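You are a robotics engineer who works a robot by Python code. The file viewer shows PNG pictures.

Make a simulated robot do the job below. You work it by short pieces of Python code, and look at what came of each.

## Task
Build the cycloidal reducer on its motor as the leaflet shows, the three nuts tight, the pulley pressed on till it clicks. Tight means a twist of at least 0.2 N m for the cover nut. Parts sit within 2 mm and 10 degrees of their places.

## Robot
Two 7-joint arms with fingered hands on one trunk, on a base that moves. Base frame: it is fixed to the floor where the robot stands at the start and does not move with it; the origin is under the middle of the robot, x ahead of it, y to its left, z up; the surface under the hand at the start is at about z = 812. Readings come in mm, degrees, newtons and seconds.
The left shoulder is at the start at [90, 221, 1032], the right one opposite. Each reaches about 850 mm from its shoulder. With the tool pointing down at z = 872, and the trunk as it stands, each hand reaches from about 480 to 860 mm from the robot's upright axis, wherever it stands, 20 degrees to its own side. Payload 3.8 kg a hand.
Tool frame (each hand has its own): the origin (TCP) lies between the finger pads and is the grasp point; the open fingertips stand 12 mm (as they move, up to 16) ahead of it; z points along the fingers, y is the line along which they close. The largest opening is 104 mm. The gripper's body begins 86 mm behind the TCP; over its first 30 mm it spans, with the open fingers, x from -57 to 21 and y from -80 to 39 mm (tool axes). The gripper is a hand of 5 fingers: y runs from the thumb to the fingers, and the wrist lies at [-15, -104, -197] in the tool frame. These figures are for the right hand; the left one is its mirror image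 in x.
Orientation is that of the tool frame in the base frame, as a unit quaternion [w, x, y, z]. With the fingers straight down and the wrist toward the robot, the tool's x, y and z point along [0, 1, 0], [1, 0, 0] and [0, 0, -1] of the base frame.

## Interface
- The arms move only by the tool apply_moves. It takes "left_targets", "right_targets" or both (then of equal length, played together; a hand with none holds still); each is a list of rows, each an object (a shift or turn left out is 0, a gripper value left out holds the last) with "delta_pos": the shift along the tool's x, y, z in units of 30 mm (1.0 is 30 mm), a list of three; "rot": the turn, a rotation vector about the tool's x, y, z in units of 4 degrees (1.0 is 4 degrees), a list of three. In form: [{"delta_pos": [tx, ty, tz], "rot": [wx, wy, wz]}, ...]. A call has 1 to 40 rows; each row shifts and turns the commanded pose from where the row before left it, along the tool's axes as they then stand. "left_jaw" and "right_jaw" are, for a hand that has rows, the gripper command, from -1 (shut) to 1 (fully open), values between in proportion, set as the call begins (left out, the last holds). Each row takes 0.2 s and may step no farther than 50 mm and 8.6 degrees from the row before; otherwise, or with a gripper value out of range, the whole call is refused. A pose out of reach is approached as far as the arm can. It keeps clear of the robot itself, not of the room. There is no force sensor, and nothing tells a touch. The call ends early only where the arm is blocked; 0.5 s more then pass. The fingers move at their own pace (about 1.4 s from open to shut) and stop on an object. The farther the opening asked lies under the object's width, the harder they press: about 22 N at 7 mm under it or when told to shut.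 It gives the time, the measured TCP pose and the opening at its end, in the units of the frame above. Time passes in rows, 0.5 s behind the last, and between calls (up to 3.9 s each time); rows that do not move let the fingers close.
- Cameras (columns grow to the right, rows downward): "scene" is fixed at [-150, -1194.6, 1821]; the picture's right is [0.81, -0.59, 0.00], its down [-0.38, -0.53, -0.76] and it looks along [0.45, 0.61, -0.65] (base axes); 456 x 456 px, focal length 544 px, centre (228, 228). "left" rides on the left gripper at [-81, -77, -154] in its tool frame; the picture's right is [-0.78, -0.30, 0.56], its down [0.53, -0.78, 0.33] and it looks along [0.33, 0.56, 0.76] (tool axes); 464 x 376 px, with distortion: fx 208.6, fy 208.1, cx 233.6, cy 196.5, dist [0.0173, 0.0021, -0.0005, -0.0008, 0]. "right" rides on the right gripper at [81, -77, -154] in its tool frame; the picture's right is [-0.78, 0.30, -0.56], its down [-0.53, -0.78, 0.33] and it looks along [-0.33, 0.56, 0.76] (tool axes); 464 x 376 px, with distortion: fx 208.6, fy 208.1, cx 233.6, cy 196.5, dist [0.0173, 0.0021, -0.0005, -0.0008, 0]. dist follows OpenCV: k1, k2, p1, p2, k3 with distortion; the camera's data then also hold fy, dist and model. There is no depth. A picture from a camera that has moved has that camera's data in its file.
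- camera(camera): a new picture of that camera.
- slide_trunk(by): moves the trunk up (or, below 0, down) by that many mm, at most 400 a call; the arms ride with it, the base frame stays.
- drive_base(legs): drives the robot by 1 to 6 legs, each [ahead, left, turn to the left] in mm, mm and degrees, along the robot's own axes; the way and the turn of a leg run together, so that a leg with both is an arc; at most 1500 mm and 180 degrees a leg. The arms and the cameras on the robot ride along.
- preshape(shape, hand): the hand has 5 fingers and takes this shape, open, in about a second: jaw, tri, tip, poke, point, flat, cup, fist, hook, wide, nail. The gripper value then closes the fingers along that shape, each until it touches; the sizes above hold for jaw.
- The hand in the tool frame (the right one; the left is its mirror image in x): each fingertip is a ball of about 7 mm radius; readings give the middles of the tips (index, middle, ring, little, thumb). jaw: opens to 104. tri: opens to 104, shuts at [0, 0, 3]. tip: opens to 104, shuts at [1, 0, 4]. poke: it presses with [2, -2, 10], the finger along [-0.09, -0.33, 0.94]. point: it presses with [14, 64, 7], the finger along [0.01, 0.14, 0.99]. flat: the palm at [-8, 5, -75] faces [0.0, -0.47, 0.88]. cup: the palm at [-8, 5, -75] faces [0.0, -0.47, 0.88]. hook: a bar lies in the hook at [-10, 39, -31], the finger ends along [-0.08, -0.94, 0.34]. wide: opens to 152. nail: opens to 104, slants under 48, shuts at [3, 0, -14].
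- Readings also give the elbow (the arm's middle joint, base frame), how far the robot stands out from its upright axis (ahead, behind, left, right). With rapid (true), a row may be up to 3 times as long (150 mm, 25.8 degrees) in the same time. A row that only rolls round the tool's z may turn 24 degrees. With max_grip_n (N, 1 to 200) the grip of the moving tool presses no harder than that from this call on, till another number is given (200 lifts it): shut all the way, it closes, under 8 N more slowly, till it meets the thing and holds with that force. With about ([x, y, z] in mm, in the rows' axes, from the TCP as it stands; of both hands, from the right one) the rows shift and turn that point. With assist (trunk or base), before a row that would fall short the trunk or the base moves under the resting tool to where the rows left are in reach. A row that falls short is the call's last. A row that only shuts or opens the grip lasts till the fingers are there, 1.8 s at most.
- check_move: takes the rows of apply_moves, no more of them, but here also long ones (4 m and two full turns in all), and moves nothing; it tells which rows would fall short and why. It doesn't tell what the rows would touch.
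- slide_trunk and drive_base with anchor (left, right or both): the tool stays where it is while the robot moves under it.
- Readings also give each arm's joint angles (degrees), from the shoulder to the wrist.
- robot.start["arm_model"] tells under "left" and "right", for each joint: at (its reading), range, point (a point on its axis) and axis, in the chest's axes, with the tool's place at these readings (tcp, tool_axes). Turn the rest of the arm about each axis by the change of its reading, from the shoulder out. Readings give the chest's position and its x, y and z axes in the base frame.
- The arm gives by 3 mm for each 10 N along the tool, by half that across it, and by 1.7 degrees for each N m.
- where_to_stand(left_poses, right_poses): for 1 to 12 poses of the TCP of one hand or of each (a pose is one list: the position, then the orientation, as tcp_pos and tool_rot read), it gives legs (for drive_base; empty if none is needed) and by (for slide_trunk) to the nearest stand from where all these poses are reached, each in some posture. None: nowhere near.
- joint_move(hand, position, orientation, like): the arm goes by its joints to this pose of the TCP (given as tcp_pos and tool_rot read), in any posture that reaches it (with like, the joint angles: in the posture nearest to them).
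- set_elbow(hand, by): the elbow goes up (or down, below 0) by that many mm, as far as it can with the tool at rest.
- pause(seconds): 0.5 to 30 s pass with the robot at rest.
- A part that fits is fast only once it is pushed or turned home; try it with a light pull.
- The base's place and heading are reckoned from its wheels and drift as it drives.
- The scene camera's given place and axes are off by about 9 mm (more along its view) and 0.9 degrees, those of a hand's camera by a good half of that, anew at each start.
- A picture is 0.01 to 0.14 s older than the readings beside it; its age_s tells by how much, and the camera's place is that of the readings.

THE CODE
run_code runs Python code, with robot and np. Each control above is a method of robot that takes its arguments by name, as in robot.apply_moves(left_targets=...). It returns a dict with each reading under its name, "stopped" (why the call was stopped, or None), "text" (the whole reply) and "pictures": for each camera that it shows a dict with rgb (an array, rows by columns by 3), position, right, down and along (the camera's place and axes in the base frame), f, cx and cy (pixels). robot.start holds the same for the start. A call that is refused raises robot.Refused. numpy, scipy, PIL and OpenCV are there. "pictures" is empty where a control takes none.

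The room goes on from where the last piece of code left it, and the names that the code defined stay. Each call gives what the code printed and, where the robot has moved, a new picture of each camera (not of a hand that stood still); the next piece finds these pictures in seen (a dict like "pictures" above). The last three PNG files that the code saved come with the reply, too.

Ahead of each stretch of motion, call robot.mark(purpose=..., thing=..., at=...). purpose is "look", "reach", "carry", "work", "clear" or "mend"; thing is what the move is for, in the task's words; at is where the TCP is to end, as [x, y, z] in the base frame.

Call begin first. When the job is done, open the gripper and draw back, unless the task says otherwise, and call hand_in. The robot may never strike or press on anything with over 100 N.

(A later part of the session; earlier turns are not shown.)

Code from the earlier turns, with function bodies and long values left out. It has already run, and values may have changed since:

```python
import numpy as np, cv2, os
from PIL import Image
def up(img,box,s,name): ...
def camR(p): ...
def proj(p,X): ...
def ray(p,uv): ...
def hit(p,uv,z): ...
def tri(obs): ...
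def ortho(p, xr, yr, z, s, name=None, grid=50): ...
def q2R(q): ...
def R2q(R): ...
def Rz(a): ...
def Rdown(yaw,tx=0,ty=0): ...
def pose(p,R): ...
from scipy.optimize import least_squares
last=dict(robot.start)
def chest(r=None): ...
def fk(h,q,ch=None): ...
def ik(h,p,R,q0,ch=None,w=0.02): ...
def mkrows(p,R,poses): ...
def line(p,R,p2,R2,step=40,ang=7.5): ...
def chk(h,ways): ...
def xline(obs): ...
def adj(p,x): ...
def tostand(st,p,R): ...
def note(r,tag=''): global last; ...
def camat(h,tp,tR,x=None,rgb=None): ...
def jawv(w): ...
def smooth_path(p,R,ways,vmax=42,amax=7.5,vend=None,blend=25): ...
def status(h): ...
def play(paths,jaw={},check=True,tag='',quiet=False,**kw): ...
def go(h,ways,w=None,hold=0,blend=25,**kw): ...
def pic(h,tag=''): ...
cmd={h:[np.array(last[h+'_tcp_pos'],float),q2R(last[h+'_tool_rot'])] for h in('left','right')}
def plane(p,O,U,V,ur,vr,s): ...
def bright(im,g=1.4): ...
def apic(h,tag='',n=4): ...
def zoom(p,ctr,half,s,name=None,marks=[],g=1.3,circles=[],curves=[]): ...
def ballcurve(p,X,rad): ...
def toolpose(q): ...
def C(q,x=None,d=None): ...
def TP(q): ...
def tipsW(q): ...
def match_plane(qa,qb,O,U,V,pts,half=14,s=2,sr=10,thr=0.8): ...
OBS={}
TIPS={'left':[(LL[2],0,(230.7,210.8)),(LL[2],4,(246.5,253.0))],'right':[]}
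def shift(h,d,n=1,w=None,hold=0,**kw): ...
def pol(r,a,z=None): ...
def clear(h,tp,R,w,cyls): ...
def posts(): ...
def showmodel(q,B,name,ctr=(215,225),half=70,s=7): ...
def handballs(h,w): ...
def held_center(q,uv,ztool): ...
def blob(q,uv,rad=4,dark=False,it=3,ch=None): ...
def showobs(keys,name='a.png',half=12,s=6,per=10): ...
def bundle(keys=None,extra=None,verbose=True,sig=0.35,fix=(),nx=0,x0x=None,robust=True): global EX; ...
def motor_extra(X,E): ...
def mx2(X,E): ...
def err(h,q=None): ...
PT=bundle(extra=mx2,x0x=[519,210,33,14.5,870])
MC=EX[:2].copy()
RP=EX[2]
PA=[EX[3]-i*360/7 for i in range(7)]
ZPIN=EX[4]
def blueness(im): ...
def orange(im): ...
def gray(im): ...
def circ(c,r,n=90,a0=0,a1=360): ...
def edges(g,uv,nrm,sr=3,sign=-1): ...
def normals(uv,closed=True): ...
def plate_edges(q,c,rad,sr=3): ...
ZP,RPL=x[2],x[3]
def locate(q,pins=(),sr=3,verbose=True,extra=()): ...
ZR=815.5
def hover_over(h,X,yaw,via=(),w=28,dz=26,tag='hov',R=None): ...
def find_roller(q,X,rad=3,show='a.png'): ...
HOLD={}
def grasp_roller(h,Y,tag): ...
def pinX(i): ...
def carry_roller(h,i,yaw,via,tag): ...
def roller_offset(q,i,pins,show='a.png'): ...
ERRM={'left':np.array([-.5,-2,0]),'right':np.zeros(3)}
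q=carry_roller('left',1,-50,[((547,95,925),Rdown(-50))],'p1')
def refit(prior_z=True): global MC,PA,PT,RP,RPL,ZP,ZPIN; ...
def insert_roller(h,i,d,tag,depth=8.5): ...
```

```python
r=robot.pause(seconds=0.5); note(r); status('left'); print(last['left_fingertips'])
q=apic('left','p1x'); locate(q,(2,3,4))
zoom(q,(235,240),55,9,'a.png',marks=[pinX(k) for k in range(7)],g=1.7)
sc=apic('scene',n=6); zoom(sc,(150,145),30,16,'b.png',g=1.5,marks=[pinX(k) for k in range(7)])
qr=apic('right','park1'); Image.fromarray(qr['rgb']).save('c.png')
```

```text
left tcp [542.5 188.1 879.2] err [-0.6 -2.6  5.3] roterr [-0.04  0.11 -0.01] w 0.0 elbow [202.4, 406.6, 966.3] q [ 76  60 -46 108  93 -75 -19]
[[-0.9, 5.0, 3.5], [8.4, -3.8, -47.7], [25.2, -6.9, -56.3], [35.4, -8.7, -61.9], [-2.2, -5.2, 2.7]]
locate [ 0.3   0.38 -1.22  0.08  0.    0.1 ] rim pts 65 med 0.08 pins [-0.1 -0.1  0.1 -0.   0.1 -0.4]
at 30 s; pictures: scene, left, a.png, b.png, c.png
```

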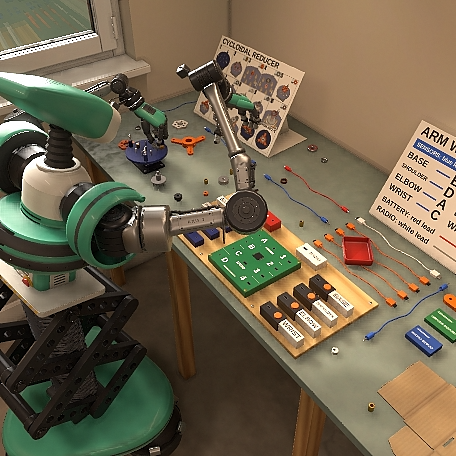

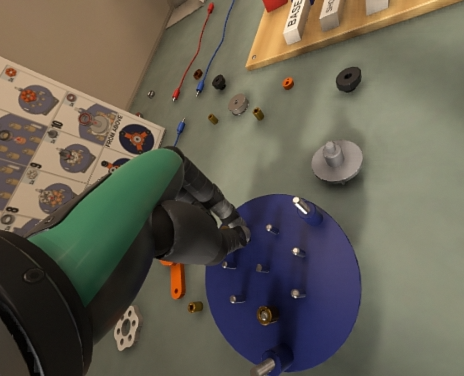

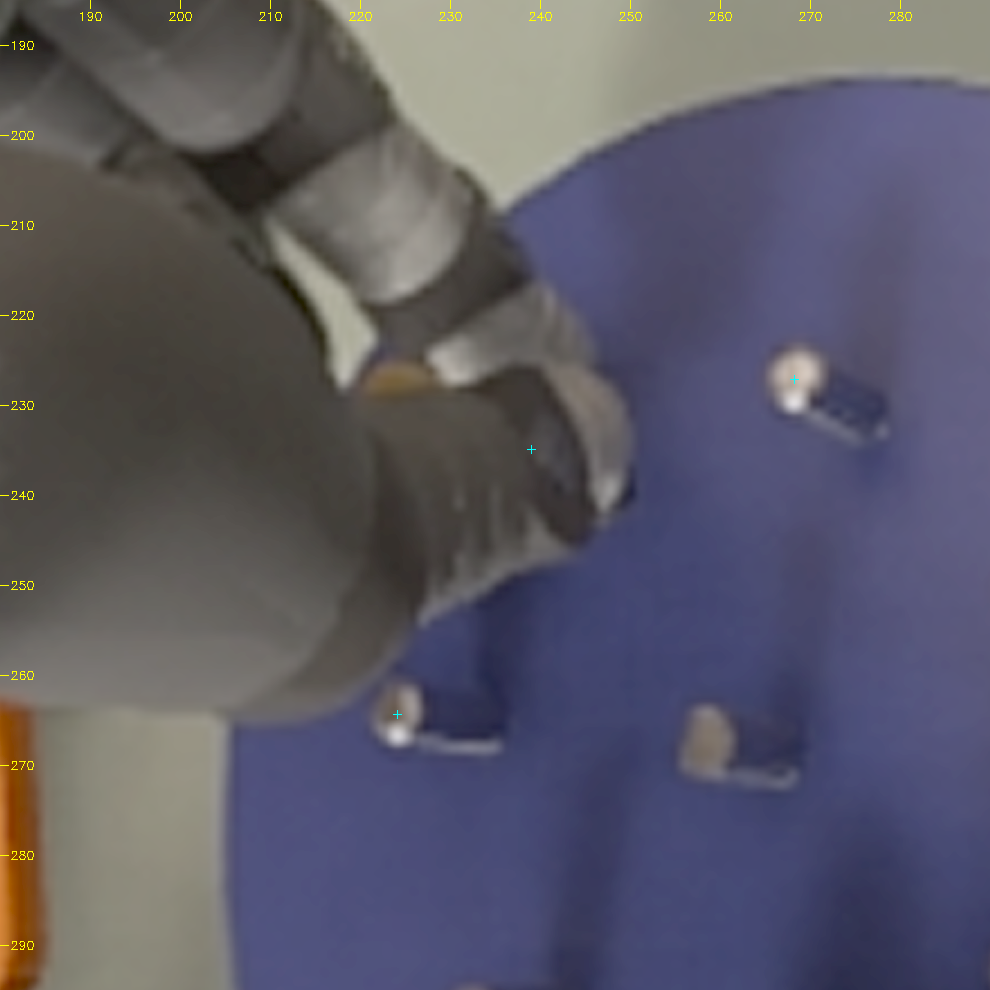

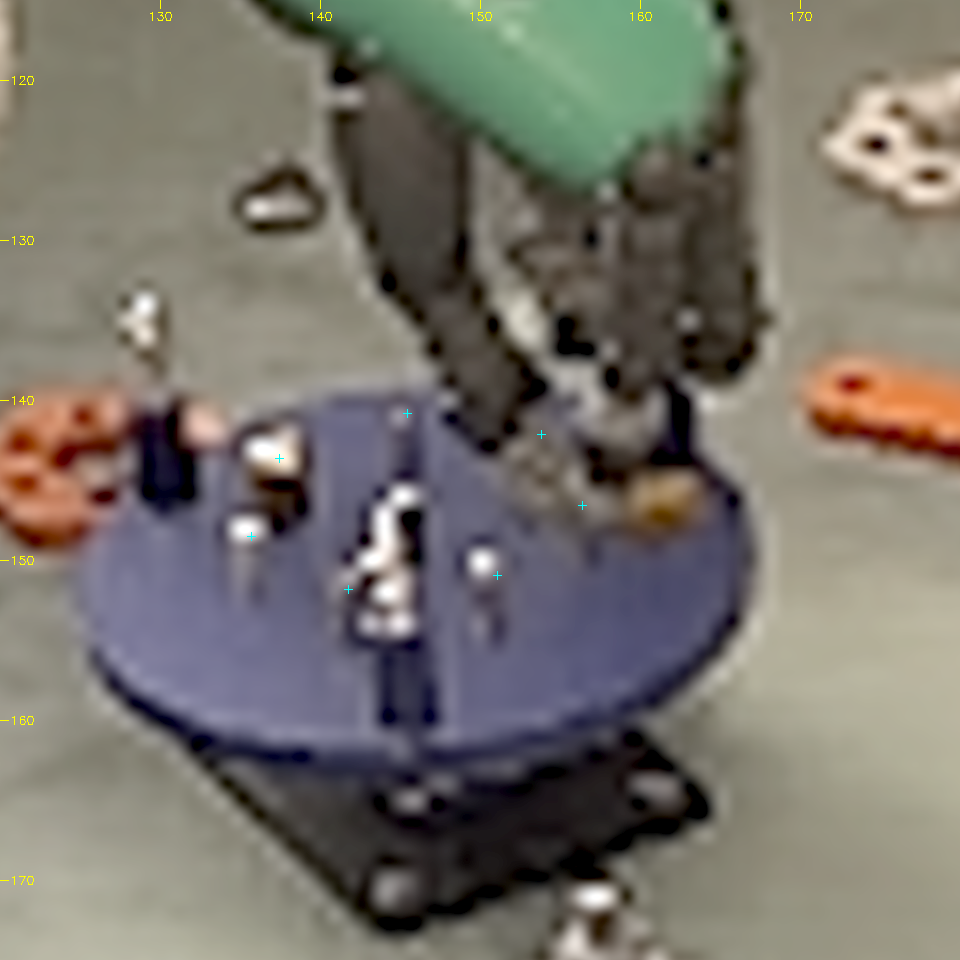

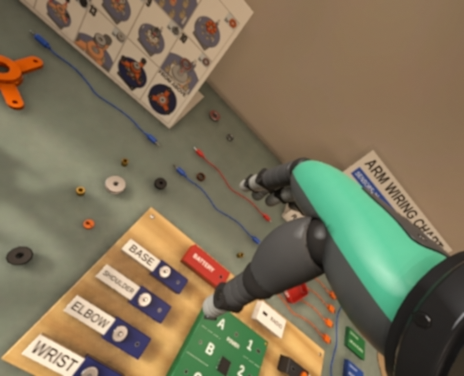

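```python
qx=q
robot.mark(purpose='mend',thing='roller',at=[543,190,930])
p,R=cmd['left']
play({'left':[(p+[0,0,z],R) for z in(8,22,40,55,55)]},jaw={'left':30},check=False)
q=apic('left','p1y'); locate(q,(0,2,3,4))
zoom(q,(265,245),45,11,'a.png',marks=[pinX(k) for k in range(7)],g=1.7)
sc=apic('scene',n=6); zoom(sc,(150,145),30,16,'b.png',g=1.5,marks=[pinX(k) for k in range(7)])
```

```text
left tcp [541.6 188.5 928.7] err [-1.5 -2.2 -0.2] roterr [ 0.07  0.15 -0.01] w 27.7 elbow [220.3, 406.9, 979.3] q [ 82  58 -44 106  95 -82 -17]
locate [ 0.95  0.13  0.46  0.16 -0.01  0.02] rim pts 76 med 0.09 pins [-0.6 -0.8 -0.1  0.1 -0.  -0.2  0.2 -0. ]
at 32 s; pictures: scene, left, a.png, b.png
```

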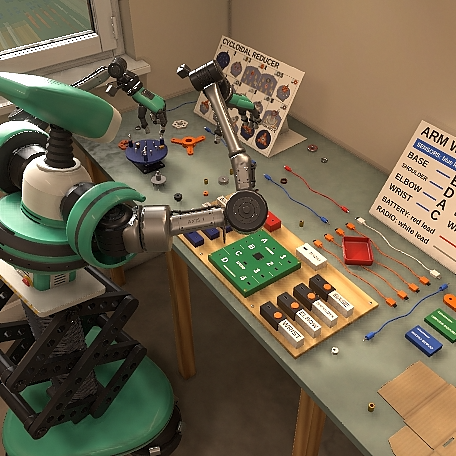

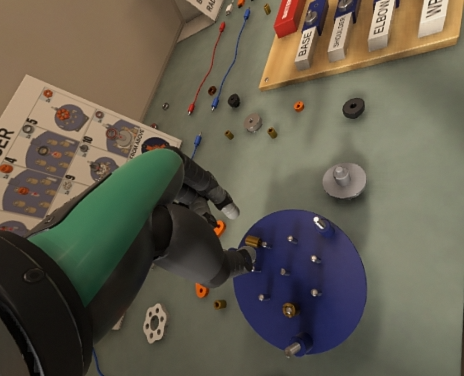

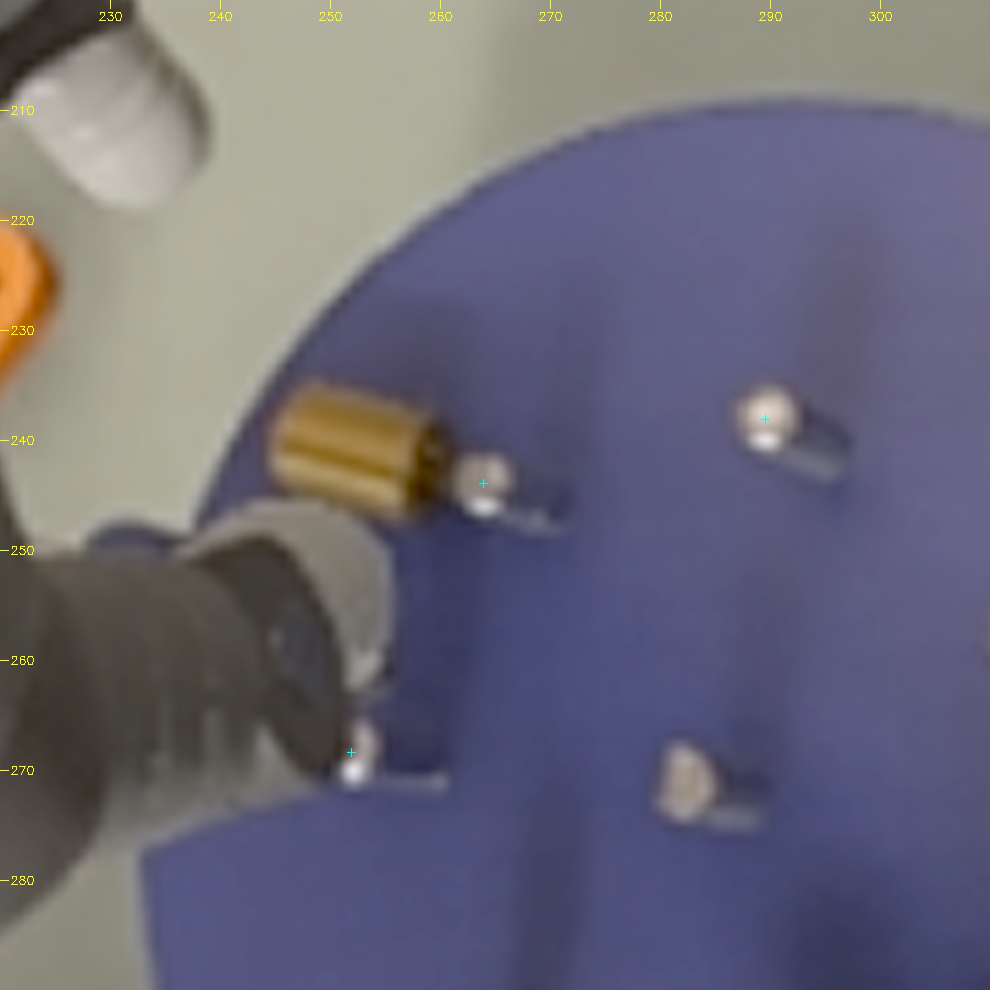

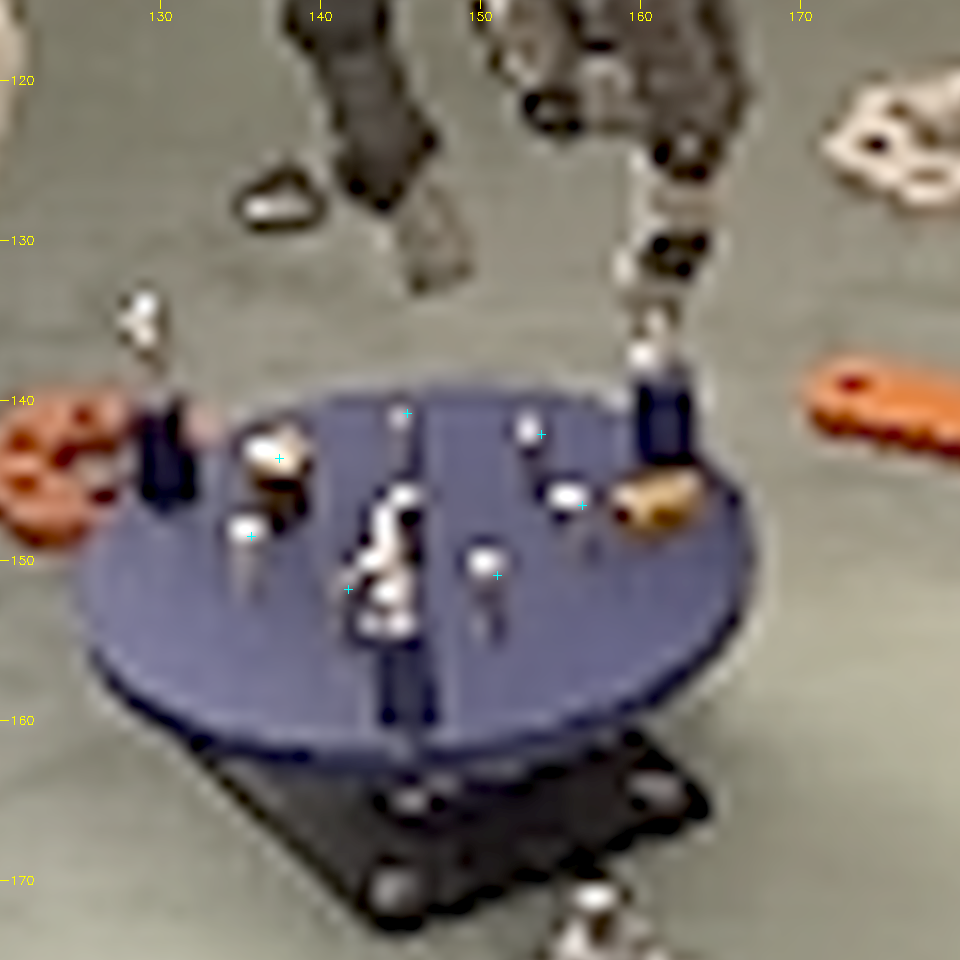

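```python
qy=q
for a in (qx,qy):
    for k in ['pin2','pin3','pin4','pin6']+(['pin1'] if a is qy else []): OBS[k].append((a,blob(a,proj(C(a),PT[k]),4,ch=(1,1,0))))
    for k in ('r2','r3'): OBS[k].append((a,blob(a,proj(C(a),PT[k]),3,True)))
def refit():
    global PT,MC,RP,PA,ZPIN,ZP,RPL,ZR
    def mx(X,E): return np.r_[motor_extra(X,E),(E[4]-X['r4'][2]-53.2)/0.4,(X['r4'][2]-815.5)/1.0]
    PT=bundle(extra=mx,x0x=[519,212,34,12,869])
    MC=EX[:2].copy(); RP=EX[2]; PA=[EX[3]-i*360/7 for i in range(7)]; ZPIN=EX[4]; ZR=PT['r4'][2]
    ps=[]
    for k in OBS:
        if k.startswith('pin'):
            for a,_ in OBS[k]:
                if not any(a is b for b in ps): ps.append(a)
    x=np.r_[MC,ZPIN-16,RP*70/34]
    for it in range(3):
        E_=[(a,)+plate_edges(a,x[:3],x[3]) for a in ps]
        f=lambda x:np.r_[np.concatenate([np.sum((proj(C(a),circ(x[:3],x[3],120)[i])-e)*n,1) for a,i,e,n in E_]),(x[:2]-MC)*30]
        s=least_squares(f,x,loss='soft_l1',f_scale=.3); x=s.x
    ZP,RPL=x[2],x[3]; print('plate',x.round(2),np.median(np.abs(s.fun)).round(2),'ZR',ZR.round(2))
    print([ (a['tag'],np.round(np.mean(np.sum((proj(C(a),circ(x[:3],x[3],120)[i])-e)*n,1)),2)) for a,i,e,n in E_])
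refit()
def lying(c,ang,L=15,r=6):
    a=np.array([np.cos(np.radians(ang)),np.sin(np.radians(ang)),0]); b=np.cross([0,0,1],a); t=np.linspace(0,2*np.pi,40)
    return [np.array(c)+s*L/2*a+r*(np.outer(np.cos(t),b)+np.outer(np.sin(t),[0,0,1])) for s in(-1,1)]
A=hit(C(qy),(258.3,242.2),ZP+6); B=hit(C(qy),(247.6,239.8),ZP+6); cl=(A+B)/2; ang=np.degrees(np.arctan2(*(B-A)[1::-1])); print(A,B,cl,ang,np.linalg.norm(A-B))
zoom(qy,(255,242),20,22,'a.png',curves=lying(cl,ang),g=1.6)
zoom(qx,(228,230),20,22,'b.png',curves=lying(cl,ang),g=1.6)
```

```text
left [ 5.87 -1.64  2.3  -0.19 -0.14 -0.2 ] sd [0.61 0.54 0.81 0.1  0.13 0.09]
right [-0.  0. -0. -0.  0.  0.] sd [4.  4.  4.  0.5 0.5 0.5]
  l start [-2.83  0.48  0.35 -0.18 -0.12  0.32] 15 med 0.27 max 0.7
  l leaflet [-0.16  0.18 -0.11  0.06  0.02 -0.07] 2 med 0.22 max 0.3
  l r4hover [-0.14 -0.06 -0.01 -0.01  0.    0.06] 4 med 0.13 max 0.2
  l r4grasp [ 0.05 -0.07 -0.04  0.01 -0.01 -0.05] 3 med 0.12 max 0.2
  l m1 [ 0.02  0.03 -0.28  0.05  0.08 -0.03] 12 med 0.16 max 0.6
  l m2 [ 0.52  0.11  0.51 -0.01 -0.01  0.01] 10 med 0.12 max 0.3
  l m3 [ 0.47  0.16  0.47 -0.02 -0.    0.02] 10 med 0.12 max 0.3
  l m4 [-0.63 -0.19 -0.33 -0.    0.05  0.  ] 11 med 0.15 max 0.2
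  l p1 [-0.22 -0.23 -0.17 -0.03 -0.05  0.02] 7 med 0.22 max 1.4
  l p1y [ 0.47  0.06  0.28 -0.01 -0.05 -0.02] 7 med 0.22 max 1.1
  l p1x [-0.11  0.1  -0.35  0.04 -0.03  0.05] 6 med 0.26 max 0.3
  l r1hover [-0.12 -0.12 -0.12  0.    0.01 -0.01] 3 med 0.08 max 0.1
extra [518.98 213.17  34.34  12.11 868.41] sd [0.52 0.42 0.14 0.15 0.87]
plate [518.98 213.12 852.76  70.32] 0.14 ZR 815.32
[('start', np.float64(-0.01)), ('m1', np.float64(-0.08)), ('m2', np.float64(-0.08)), ('m3', np.float64(0.09)), ('m4', np.float64(0.02)), ('p1', np.float64(-0.19)), ('p1y', np.float64(0.05)), ('p1x', np.float64(-0.23))]
[558.17959627 190.65040064 858.76342635] [573.32755511 191.1737873  858.76342635] [565.75357569 190.91209397 858.76342635] 1.978875323967462 15.15699807298627
at 32 s; pictures: a.png, b.png
```

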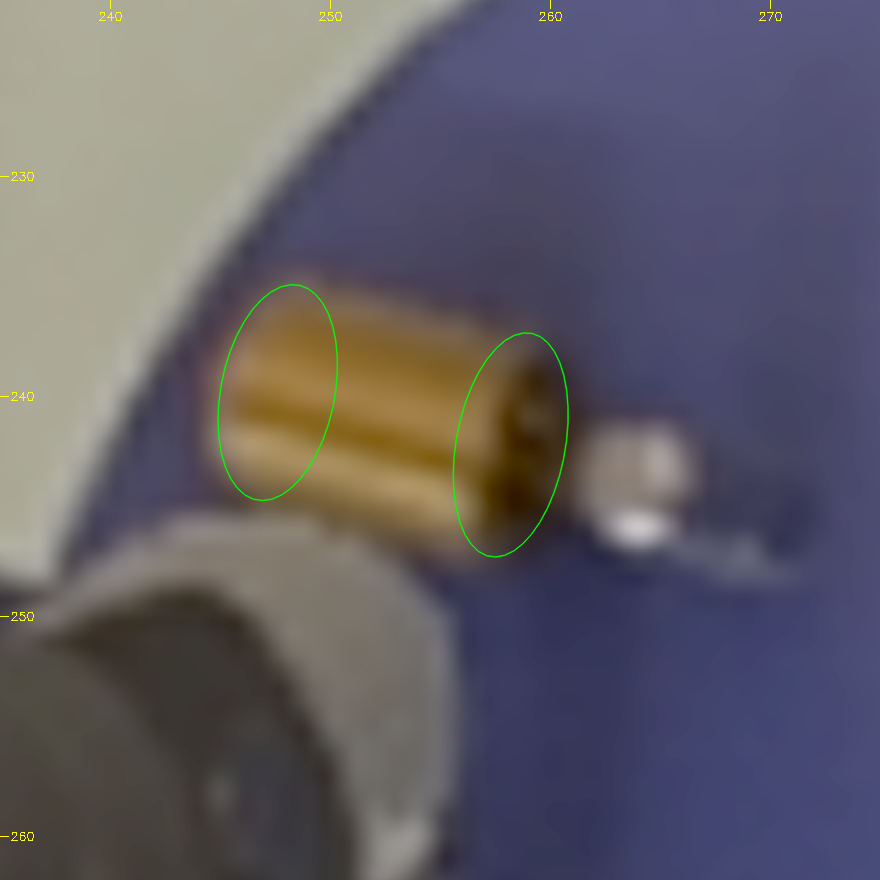

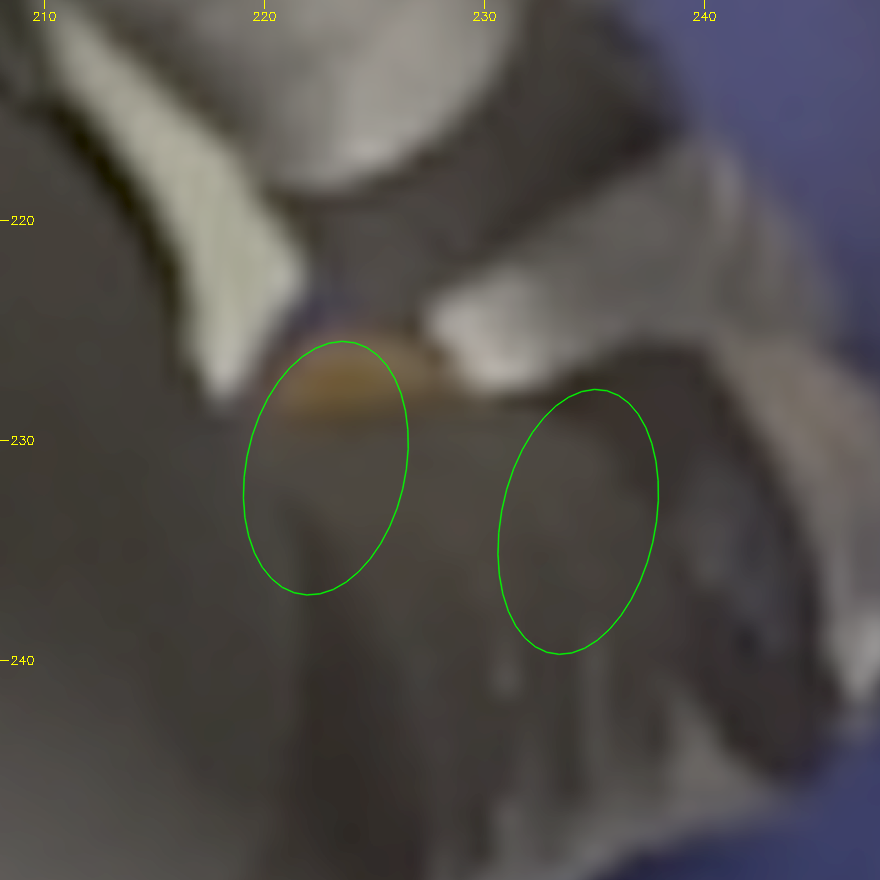

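```python
POSTA=[0,120,240]; RPOST=61
def posts(): return [(pol(RPOST,a),7,ZP+25) for a in POSTA]+[(pol(RPOST,a),3,ZP+46) for a in POSTA]
zoom(qy,(295,280),80,6,'a.png',circles=[(pol(RPOST,a,ZP+z),r_) for a in POSTA for z,r_ in((0,7),(25,7),(45,3))],g=1.5)
pins=[(pinX(i),3,ZPIN) for i in range(7)]
for ty in (0,6,12,18):
    for dx in (0,-2,-3.5):
        R=Rdown(-89,0,ty); c=np.r_[cl[:2]+[dx,-1.2],ZP+7]; tp=c-R@np.array([-.5,0,3.6])
        print(ty,dx,'post',round(clear('left',tp,R,18,posts()),1),'pins',round(clear('left',tp,R,18,pins),1))
R=Rdown(-89,0,12); tp=np.r_[cl[:2],ZP+11]
qq,e,el=ik('left',tp,R,np.array(last['left_joint angles'])); print(qq.round(),e,el.round())
print(chk('left',[(tp+[0,0,60],R),(tp,R)]))
for X,y in (((740,60,814),-20),((740,60,814),-50),((670,90,814),-50),((670,80,814),-75)):
    R2=Rdown(y,0,-50); q2_,e,el=ik('left',np.array(X,float),R2,qq); pts_=fk('left',q2_)[2]; w=pts_[5]
    seg=np.array([el+(w-el)*t for t in np.linspace(0,1,20)])
    print(X,y,q2_.round(),round(e,1),'elbow',el.round(),'wrist',w.round(),'forearm-post',min(np.linalg.norm(seg-pol(RPOST,a,900),axis=1).min() for a in POSTA).round(),chk('left',[(tp+[0,0,60],R),(np.array(X)+[0,0,60],R2),(X,R2)]).split('\n')[0])
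```

```text
0 0 post -1.6 pins 5.4
0 -2 post 0.4 pins 3.9
0 -3.5 post 1.9 pins 2.9
6 0 post 0.1 pins 4.3
6 -2 post 2.1 pins 2.9
6 -3.5 post 3.6 pins 2.0
12 0 post 1.2 pins 3.2
12 -2 post 3.1 pins 1.9
12 -3.5 post 4.6 pins 1.1
18 0 post 1.6 pins 2.1
18 -2 post 3.3 pins 1.0
18 -3.5 post 4.7 pins 0.2
[ 75.  51. -44.  95. 101. -85. -66.] 0.006861557874880392 [241. 385. 950.]
every row is in reach
left fingertips at the last pose, as now bent (base frame): [[567.0, 168.0, 860.0], [564.0, 193.0, 911.0], [578.0, 197.0, 924.0], [588.0, 198.0, 932.0], [566.0, 213.0, 861.0]]
(740, 60, 814) -20 [ 86.  11. -46.  28. 103. -69. -14.] 0.0 elbow [369. 225. 953.] wrist [697. 247. 929.] forearm-post 46.0 every row is in reach
(740, 60, 814) -50 [ 94.   3. -48.  11. 105. -88. -37.] 72.0 elbow [386. 187. 993.] wrist [709. 236. 946.] forearm-post 64.0 left hand would fall short: row 2, 3 (row 2: the arm is stretched; short by 89.0 mm and 28.0 degrees; no clear posture reaches the last pose from here; it does with the base 200.0 mm ahead and 0.0 to the left; with assist the robot looks for a place from which the rows are in reach)
(670, 90, 814) -50 [ 93.   6. -46.  11. 103. -96. -39.] 21.2 elbow [383. 203. 987.] wrist [701. 270. 935.] forearm-post 63.0 left hand would fall short: row 2, 3 (row 2: the arm is stretched; short by 22.0 mm and 10.0 degrees; the last pose is in reach with the trunk moved by -50.0 mm; with assist the robot looks for a place from which the rows are in reach)
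(670, 80, 814) -75 [  95.    1.  -47.   11.   97. -109.  -51.] 74.6 elbow [388. 180. 996.] wrist [711. 222. 952.] forearm-post 70.0 left hand would fall short: row 2, 3 (row 2: the arm is stretched; short by 61.0 mm and 24.0 degrees; no clear posture reaches the last pose from here; it does with the base 200.0 mm ahead and 0.0 to the left; with assist the robot looks for a place from which the rows are in reach)
at 32 s; pictures: scene, a.png
```

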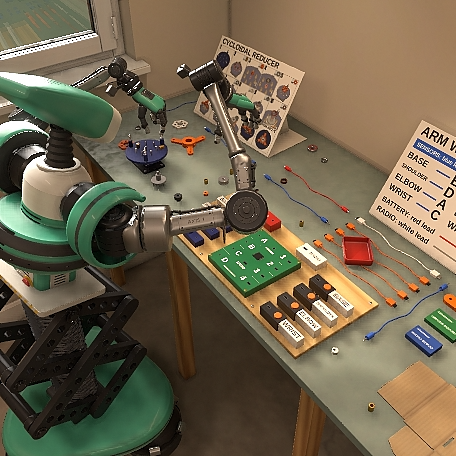

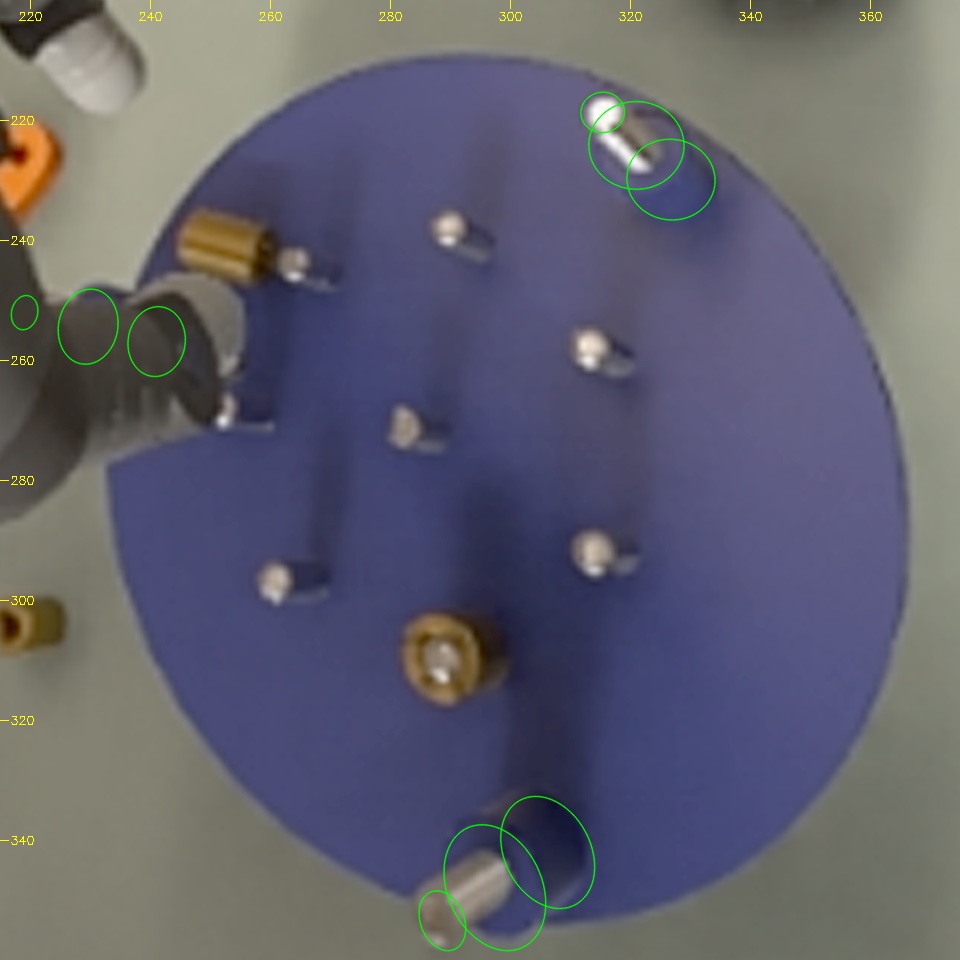

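```python
things=[((611.7,3.5),6,816),((709,-2.2),6,816),((668,-27),18,815),((725,-85),13,816),((582,-47),9,809),((495,-20),13,816),((492,85),25,850),((700,230),26,826),((667,179),11,810),((755,234),11,810),((663,283),11,810),((625,285),6,816),((683,205),11,810),(tuple(MC),71,853)]
TH=[(np.array(c,float),r_,t) for c,r_,t in things]+posts()
def armclear(h,p,R,q0):
    qq,e,el=ik(h,p,R,q0); w=fk(h,qq)[2][5]
    Bs=[np.r_[el+(w-el)*t,35] for t in np.linspace(0,1,12)]+[np.r_[w,50]]
    sg=1 if h=='left' else -1
    for a in ((15,-60,-160,42),(0,-20,-105,24),(35,-20,-105,24),(0,15,-85,20),(38,15,-85,20),(0,-50,-120,28),(35,-50,-120,28),(-81,-77,-160,32)):
        Bs.append(np.r_[p+R@(np.array(a[:3])*[sg,1,1]),a[3]])
    Bs=np.array(Bs); out=[]
    for c,rad,top in TH:
        dr=np.linalg.norm(Bs[:,:2]-c[:2],axis=1)-rad; dz=Bs[:,2]-top
        out.append((np.where(dz>0,np.hypot(np.maximum(dr,0),dz),dr)-Bs[:,3]).min())
    return min(out),e,el,qq
res=[]
for X in [(x_,y_) for x_ in (600,640,680,720,750) for y_ in (40,70,100)]:
    for y in (-30,-15,0,15,30):
        R2=Rdown(y,0,-50); p=np.r_[X,814.]
        hc=clear('left',p,R2,24,TH)
        if hc<10: continue
        ac,e,el,q_=armclear('left',p,R2,qq)
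        if e<1: res.append((round(min(ac,hc)),X,y,round(hc),round(ac),el.round(),q_.round()))
for r_ in sorted(res,key=lambda a:-a[0])[:8]: print(r_)
```

```text
(11, (750, 100), -15, 54, 11, array([365., 238., 956.]), array([ 86.,  13., -45.,  27., 103., -68., -14.]))
(10, (750, 70), -15, 65, 10, array([362., 238., 945.]), array([ 84.,  14., -47.,  34., 102., -64.,  -9.]))
(6, (640, 100), -30, 11, 6, array([302., 316., 911.]), array([ 74.,  32., -48.,  62., 110., -74.,  -9.]))
(2, (680, 100), -15, 19, 2, array([294., 320., 906.]), array([ 72.,  33., -47.,  67., 104., -61.,   3.]))
(1, (750, 40), -15, 37, 1, array([362., 232., 938.]), array([ 83.,  13., -48.,  38., 101., -62.,  -5.]))
(0, (680, 100), -30, 29, 0, array([341., 274., 932.]), array([ 81.,  21., -47.,  43., 108., -78., -16.]))
(-1, (750, 40), 15, 29, -1, array([299., 252., 849.]), array([ 61.,  18., -34.,  78.,  50., -50.,  48.]))
(-3, (640, 40), 30, 15, -3, array([202., 247., 780.]), array([ 36.,  19., -26., 115.,  19., -63.,  74.]))
at 32 s; pictures: none, as the robot has not moved
```

```python
Rg=Rdown(-89,0,12); PB=np.array([-.7,0.2,3.6])
c=np.r_[cl[:2]+[-1.7,-1.0],ZP+7]; tpg=c-Rg@PB; print(tpg)
robot.mark(purpose='mend',thing='roller',at=list(tpg))
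e=np.array([-.5,-2.2,0])
go('left',[(tpg-e+[0,0,58],Rg),(tpg-e+[0,0,24],Rg,18)],w=20,hold=2,blend=10)
q=apic('left','ly1'); locate(q,(2,3,4))
zoom(q,(255,245),45,11,'a.png',curves=lying(cl,ang)+[ballcurve(q,X,7) for X in tipsW(q)],marks=[pinX(k) for k in range(7)],circles=[(pol(RPOST,0,ZP+z),r_) for z,r_ in((0,7),(25,7),(45,3))],g=1.7)
print(TP(q)[0]-tpg,tipsW(q))
```

```text
[563.98631616 190.11095041 863.4302959 ]
left tcp [564.4 191.9 888.1] err [-0.1 -0.4  0.7] roterr [-0.21 -0.06 -0.1 ] w 17.6 elbow [242.7, 386.4, 958.1] q [ 79  51 -44  94 102 -87 -65]
locate [ 0.67  0.53 -0.39  0.15 -0.05  0.04] rim pts 74 med 0.09 pins [-0.   0.1 -0.1 -0.2  0.1 -0.1]
[ 0.99146007  1.3857033  24.5639066 ] [array([565.01880967, 175.18681925, 883.88474801]), array([565.88878233, 209.50909915, 885.1513382 ])]
at 34 s; pictures: scene, left, a.png
```

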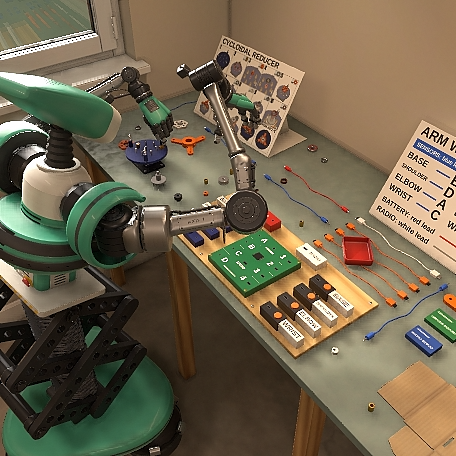

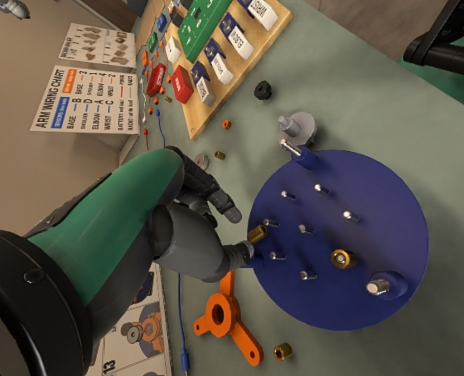

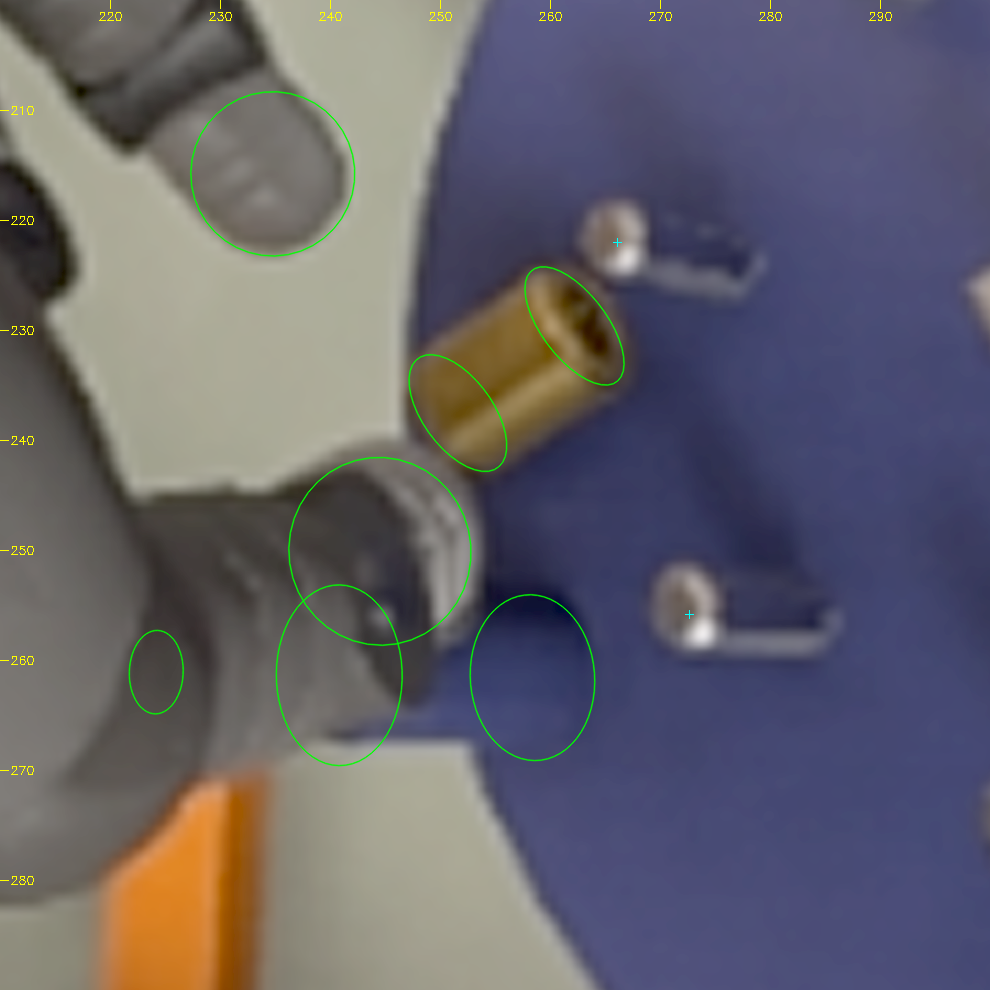

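```python
qly=q
for k in ['pin0','pin1','pin2','pin3','pin4','pin6']: OBS[k].append((q,blob(q,proj(C(q),PT[k]),4,ch=(1,1,0))))
for k in ('r2','covR','covF'): OBS[k].append((q,blob(q,proj(C(q),PT[k]),3,True)))
TIPS['left']+=[(q,0,(234.0,215.5)),(q,4,(245.0,249.0))]
refit()
A=hit(C(qy),(258.3,242.2),ZP+6); B=hit(C(qy),(247.6,239.8),ZP+6); cl=(A+B)/2
A2=hit(C(q),(262.2,229.8),ZP+6); B2=hit(C(q),(251.8,237.7),ZP+6); print(cl,(A2+B2)/2)
cl=(A2+B2)/2; c=np.r_[cl[:2]+[-1.7,-0.8],ZP+7]; now=np.mean(tipsW(q),0); d=c-now; print(d)
p,R=cmd['left']
play({'left':[(p+np.r_[d[:2],z],R) for z in(-4,-11,-17,-22,d[2]-.5,d[2]-.5)]},check=False)
q=apic('left','ly2'); locate(q,(2,3,4))
zoom(q,(245,235),35,14,'a.png',curves=lying(cl,ang)+[ballcurve(q,X,7) for X in tipsW(q)],marks=[pinX(k) for k in range(7)],g=1.7)
print(tipsW(q),ZP)
```

```text
left [ 5.91 -2.05  2.46 -0.21 -0.13 -0.19] sd [0.47 0.44 0.69 0.09 0.11 0.09]
right [-0.  0. -0. -0.  0.  0.] sd [4.  4.  4.  0.5 0.5 0.5]
  l start [-2.9   0.6   0.32 -0.18 -0.12  0.32] 15 med 0.28 max 0.7
  l leaflet [-0.12  0.14 -0.11  0.06  0.02 -0.07] 2 med 0.26 max 0.3
  l r4hover [-0.14 -0.02  0.05  0.   -0.    0.05] 4 med 0.13 max 0.2
  l r4grasp [ 0.07 -0.01  0.08  0.03 -0.01 -0.06] 3 med 0.12 max 0.2
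  l m1 [ 0.02  0.04 -0.31  0.05  0.07 -0.04] 12 med 0.16 max 0.5
  l ly1 [ 0.29  0.21  0.06  0.    0.02 -0.01] 9 med 0.43 max 4.5
  l m2 [ 0.55  0.15  0.49 -0.02 -0.01  0.01] 10 med 0.14 max 0.3
  l m3 [ 0.5   0.2   0.45 -0.02 -0.    0.02] 10 med 0.14 max 0.3
  l m4 [-0.63 -0.15 -0.35 -0.01  0.05  0.01] 11 med 0.15 max 0.2
  l p1 [-0.32 -0.37 -0.23 -0.03 -0.04  0.02] 7 med 0.23 max 1.3
  l p1y [ 0.35 -0.05  0.22 -0.02 -0.04 -0.01] 7 med 0.23 max 1.1
  l p1x [-0.2  -0.02 -0.39  0.04 -0.03  0.06] 6 med 0.25 max 0.3
  l r1hover [-0.21 -0.15 -0.12  0.01  0.01 -0.  ] 3 med 0.13 max 0.1
extra [518.58 213.31  34.3   12.15 868.42] sd [0.37 0.31 0.13 0.15 0.74]
plate [518.57 213.21 852.97  70.22] 0.15 ZR 815.33
[('start', np.float64(-0.01)), ('m1', np.float64(-0.06)), ('m2', np.float64(-0.04)), ('m3', np.float64(0.15)), ('m4', np.float64(0.05)), ('p1', np.float64(-0.14)), ('ly1', np.float64(-0.18)), ('p1y', np.float64(0.08)), ('p1x', np.float64(-0.18))]
[565.23231331 191.07562645 858.96602216] [565.51089212 191.0647686  858.96602216]
[ -1.26083786  -1.74693271 -24.99965298]
left tcp [559.  188.7 884.9] err [-4.2 -1.9 23. ] roterr [ 1.37 -2.12  0.41] w 17.7 elbow [238.2, 385.6, 954.3] q [ 77  52 -44  97 100 -86 -64]
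locate [-0.19  0.99 -0.04  0.05 -0.01  0.06] rim pts 73 med 0.13 pins [-0.2  0.1  0.   0.   0.1 -0.2]
[array([559.96564519, 173.34338388, 880.63679041]), array([563.81532625, 208.29626304, 883.7232438 ])] 852.9660221645078
at 35 s; pictures: scene, right, left, a.png
```

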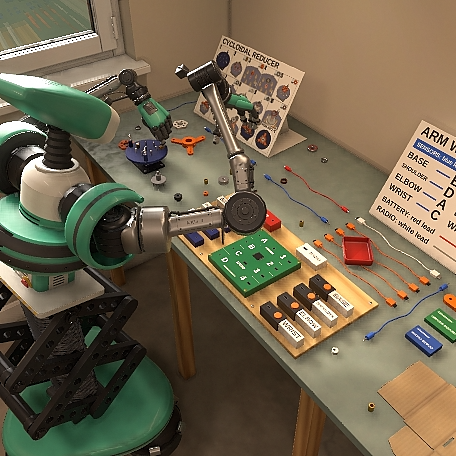

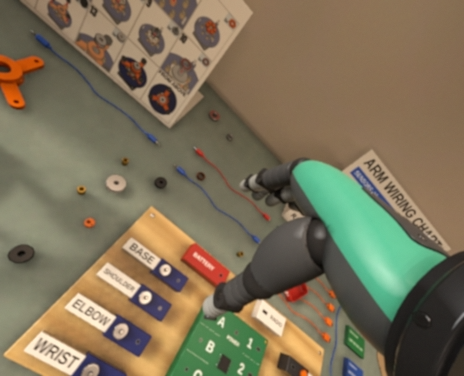

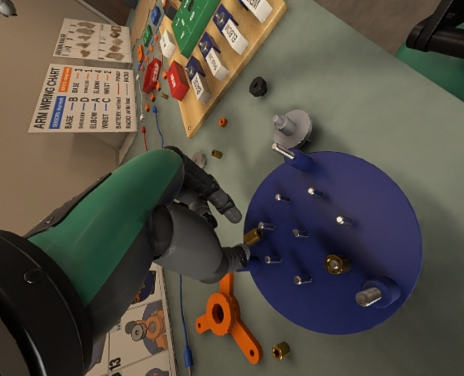

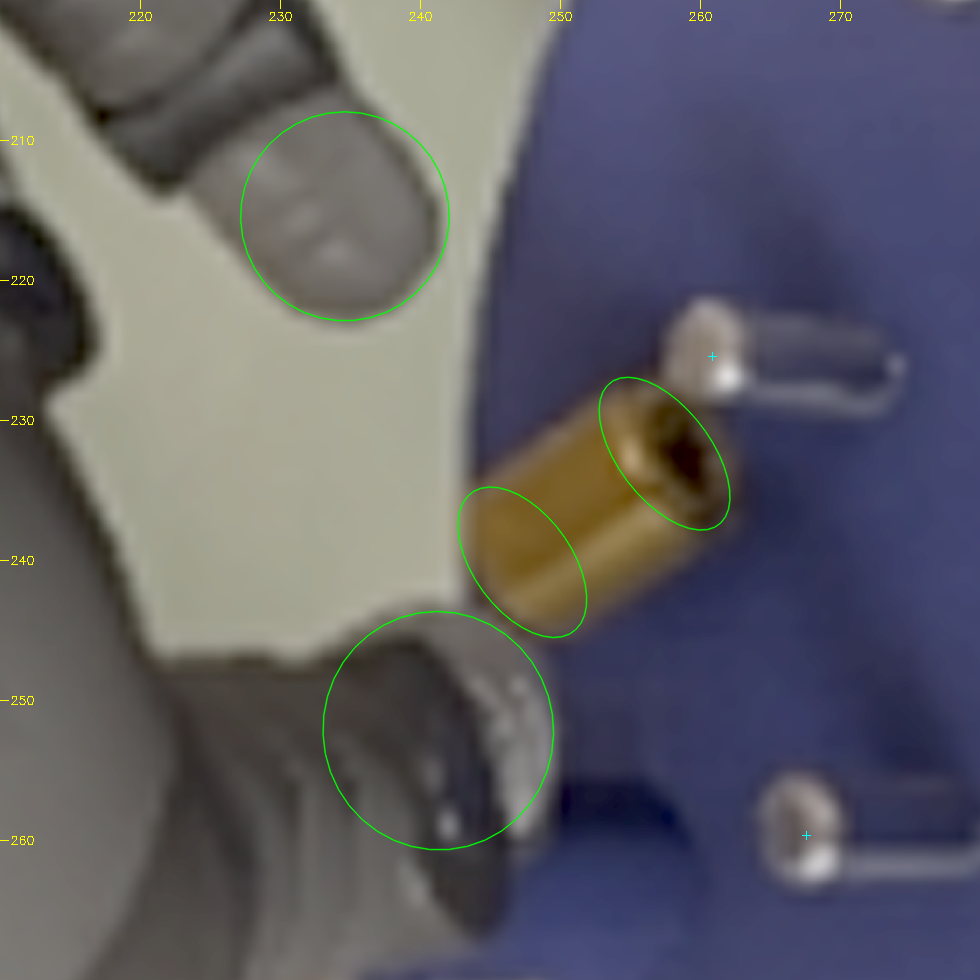

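```python
qb=q; print(last['left_fingertips'])
scb=apic('scene',n=3)
p,R=cmd['left']
play({'left':[(p+[0,0,z],R) for z in(15,28,28)]},check=False); print(last['left_fingertips'])
sc=apic('scene',n=6)
def hb(q,cam,w=18):
    tp,R=TP(q); out=[]
    for b in handballs('left',w)[::2]:
        X=tp+R@b[:3]; d=X-cam['position']; d/=np.linalg.norm(d); e=np.cross(d,[0,0,1]); e/=np.linalg.norm(e); f=np.cross(d,e)
        a=np.linspace(0,2*np.pi,24); out.append(X+b[3]*(np.outer(np.cos(a),e)+np.outer(np.sin(a),f)))
    return out
mk=[pol(RPOST,0,ZP+z) for z in(0,25,45)]
Image.fromarray(np.hstack([zoom(scb,(155,130),28,16,g=1.6,marks=mk+tipsW(qb)),zoom(scb,(155,130),28,16,g=1.6,marks=mk,curves=hb(qb,scb))])).save('b.png')
q=apic('left','ly3'); locate(q,(2,3,4))
Image.fromarray(np.hstack([zoom(a,(225,250),45,10,g=2.0,marks=mk) for a in(qb,q)])).save('a.png')
```

```text
[[-1.1, 16.3, 4.0], [8.7, -2.8, -46.4], [24.8, -7.1, -55.3], [36.0, -8.2, -61.4], [4.1, -18.6, 3.0]]
left tcp [565.  188.5 890.1] err [ 1.8 -2.1  0.2] roterr [ 0.13  0.07 -0.06] w 17.3 elbow [246.4, 388.3, 961.6] q [ 80  51 -46  94 103 -87 -64]
[[-1.1, 16.3, 4.0], [8.7, -2.8, -46.4], [24.8, -7.1, -55.3], [36.0, -8.2, -61.4], [0.2, -18.2, 3.3]]
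locate [0.15 0.58 0.01 0.05 0.01 0.06] rim pts 77 med 0.07 pins [-0.1  0.3 -0.1 -0.1  0.2 -0.1]
at 36 s; pictures: scene, right, left, b.png, a.png
```

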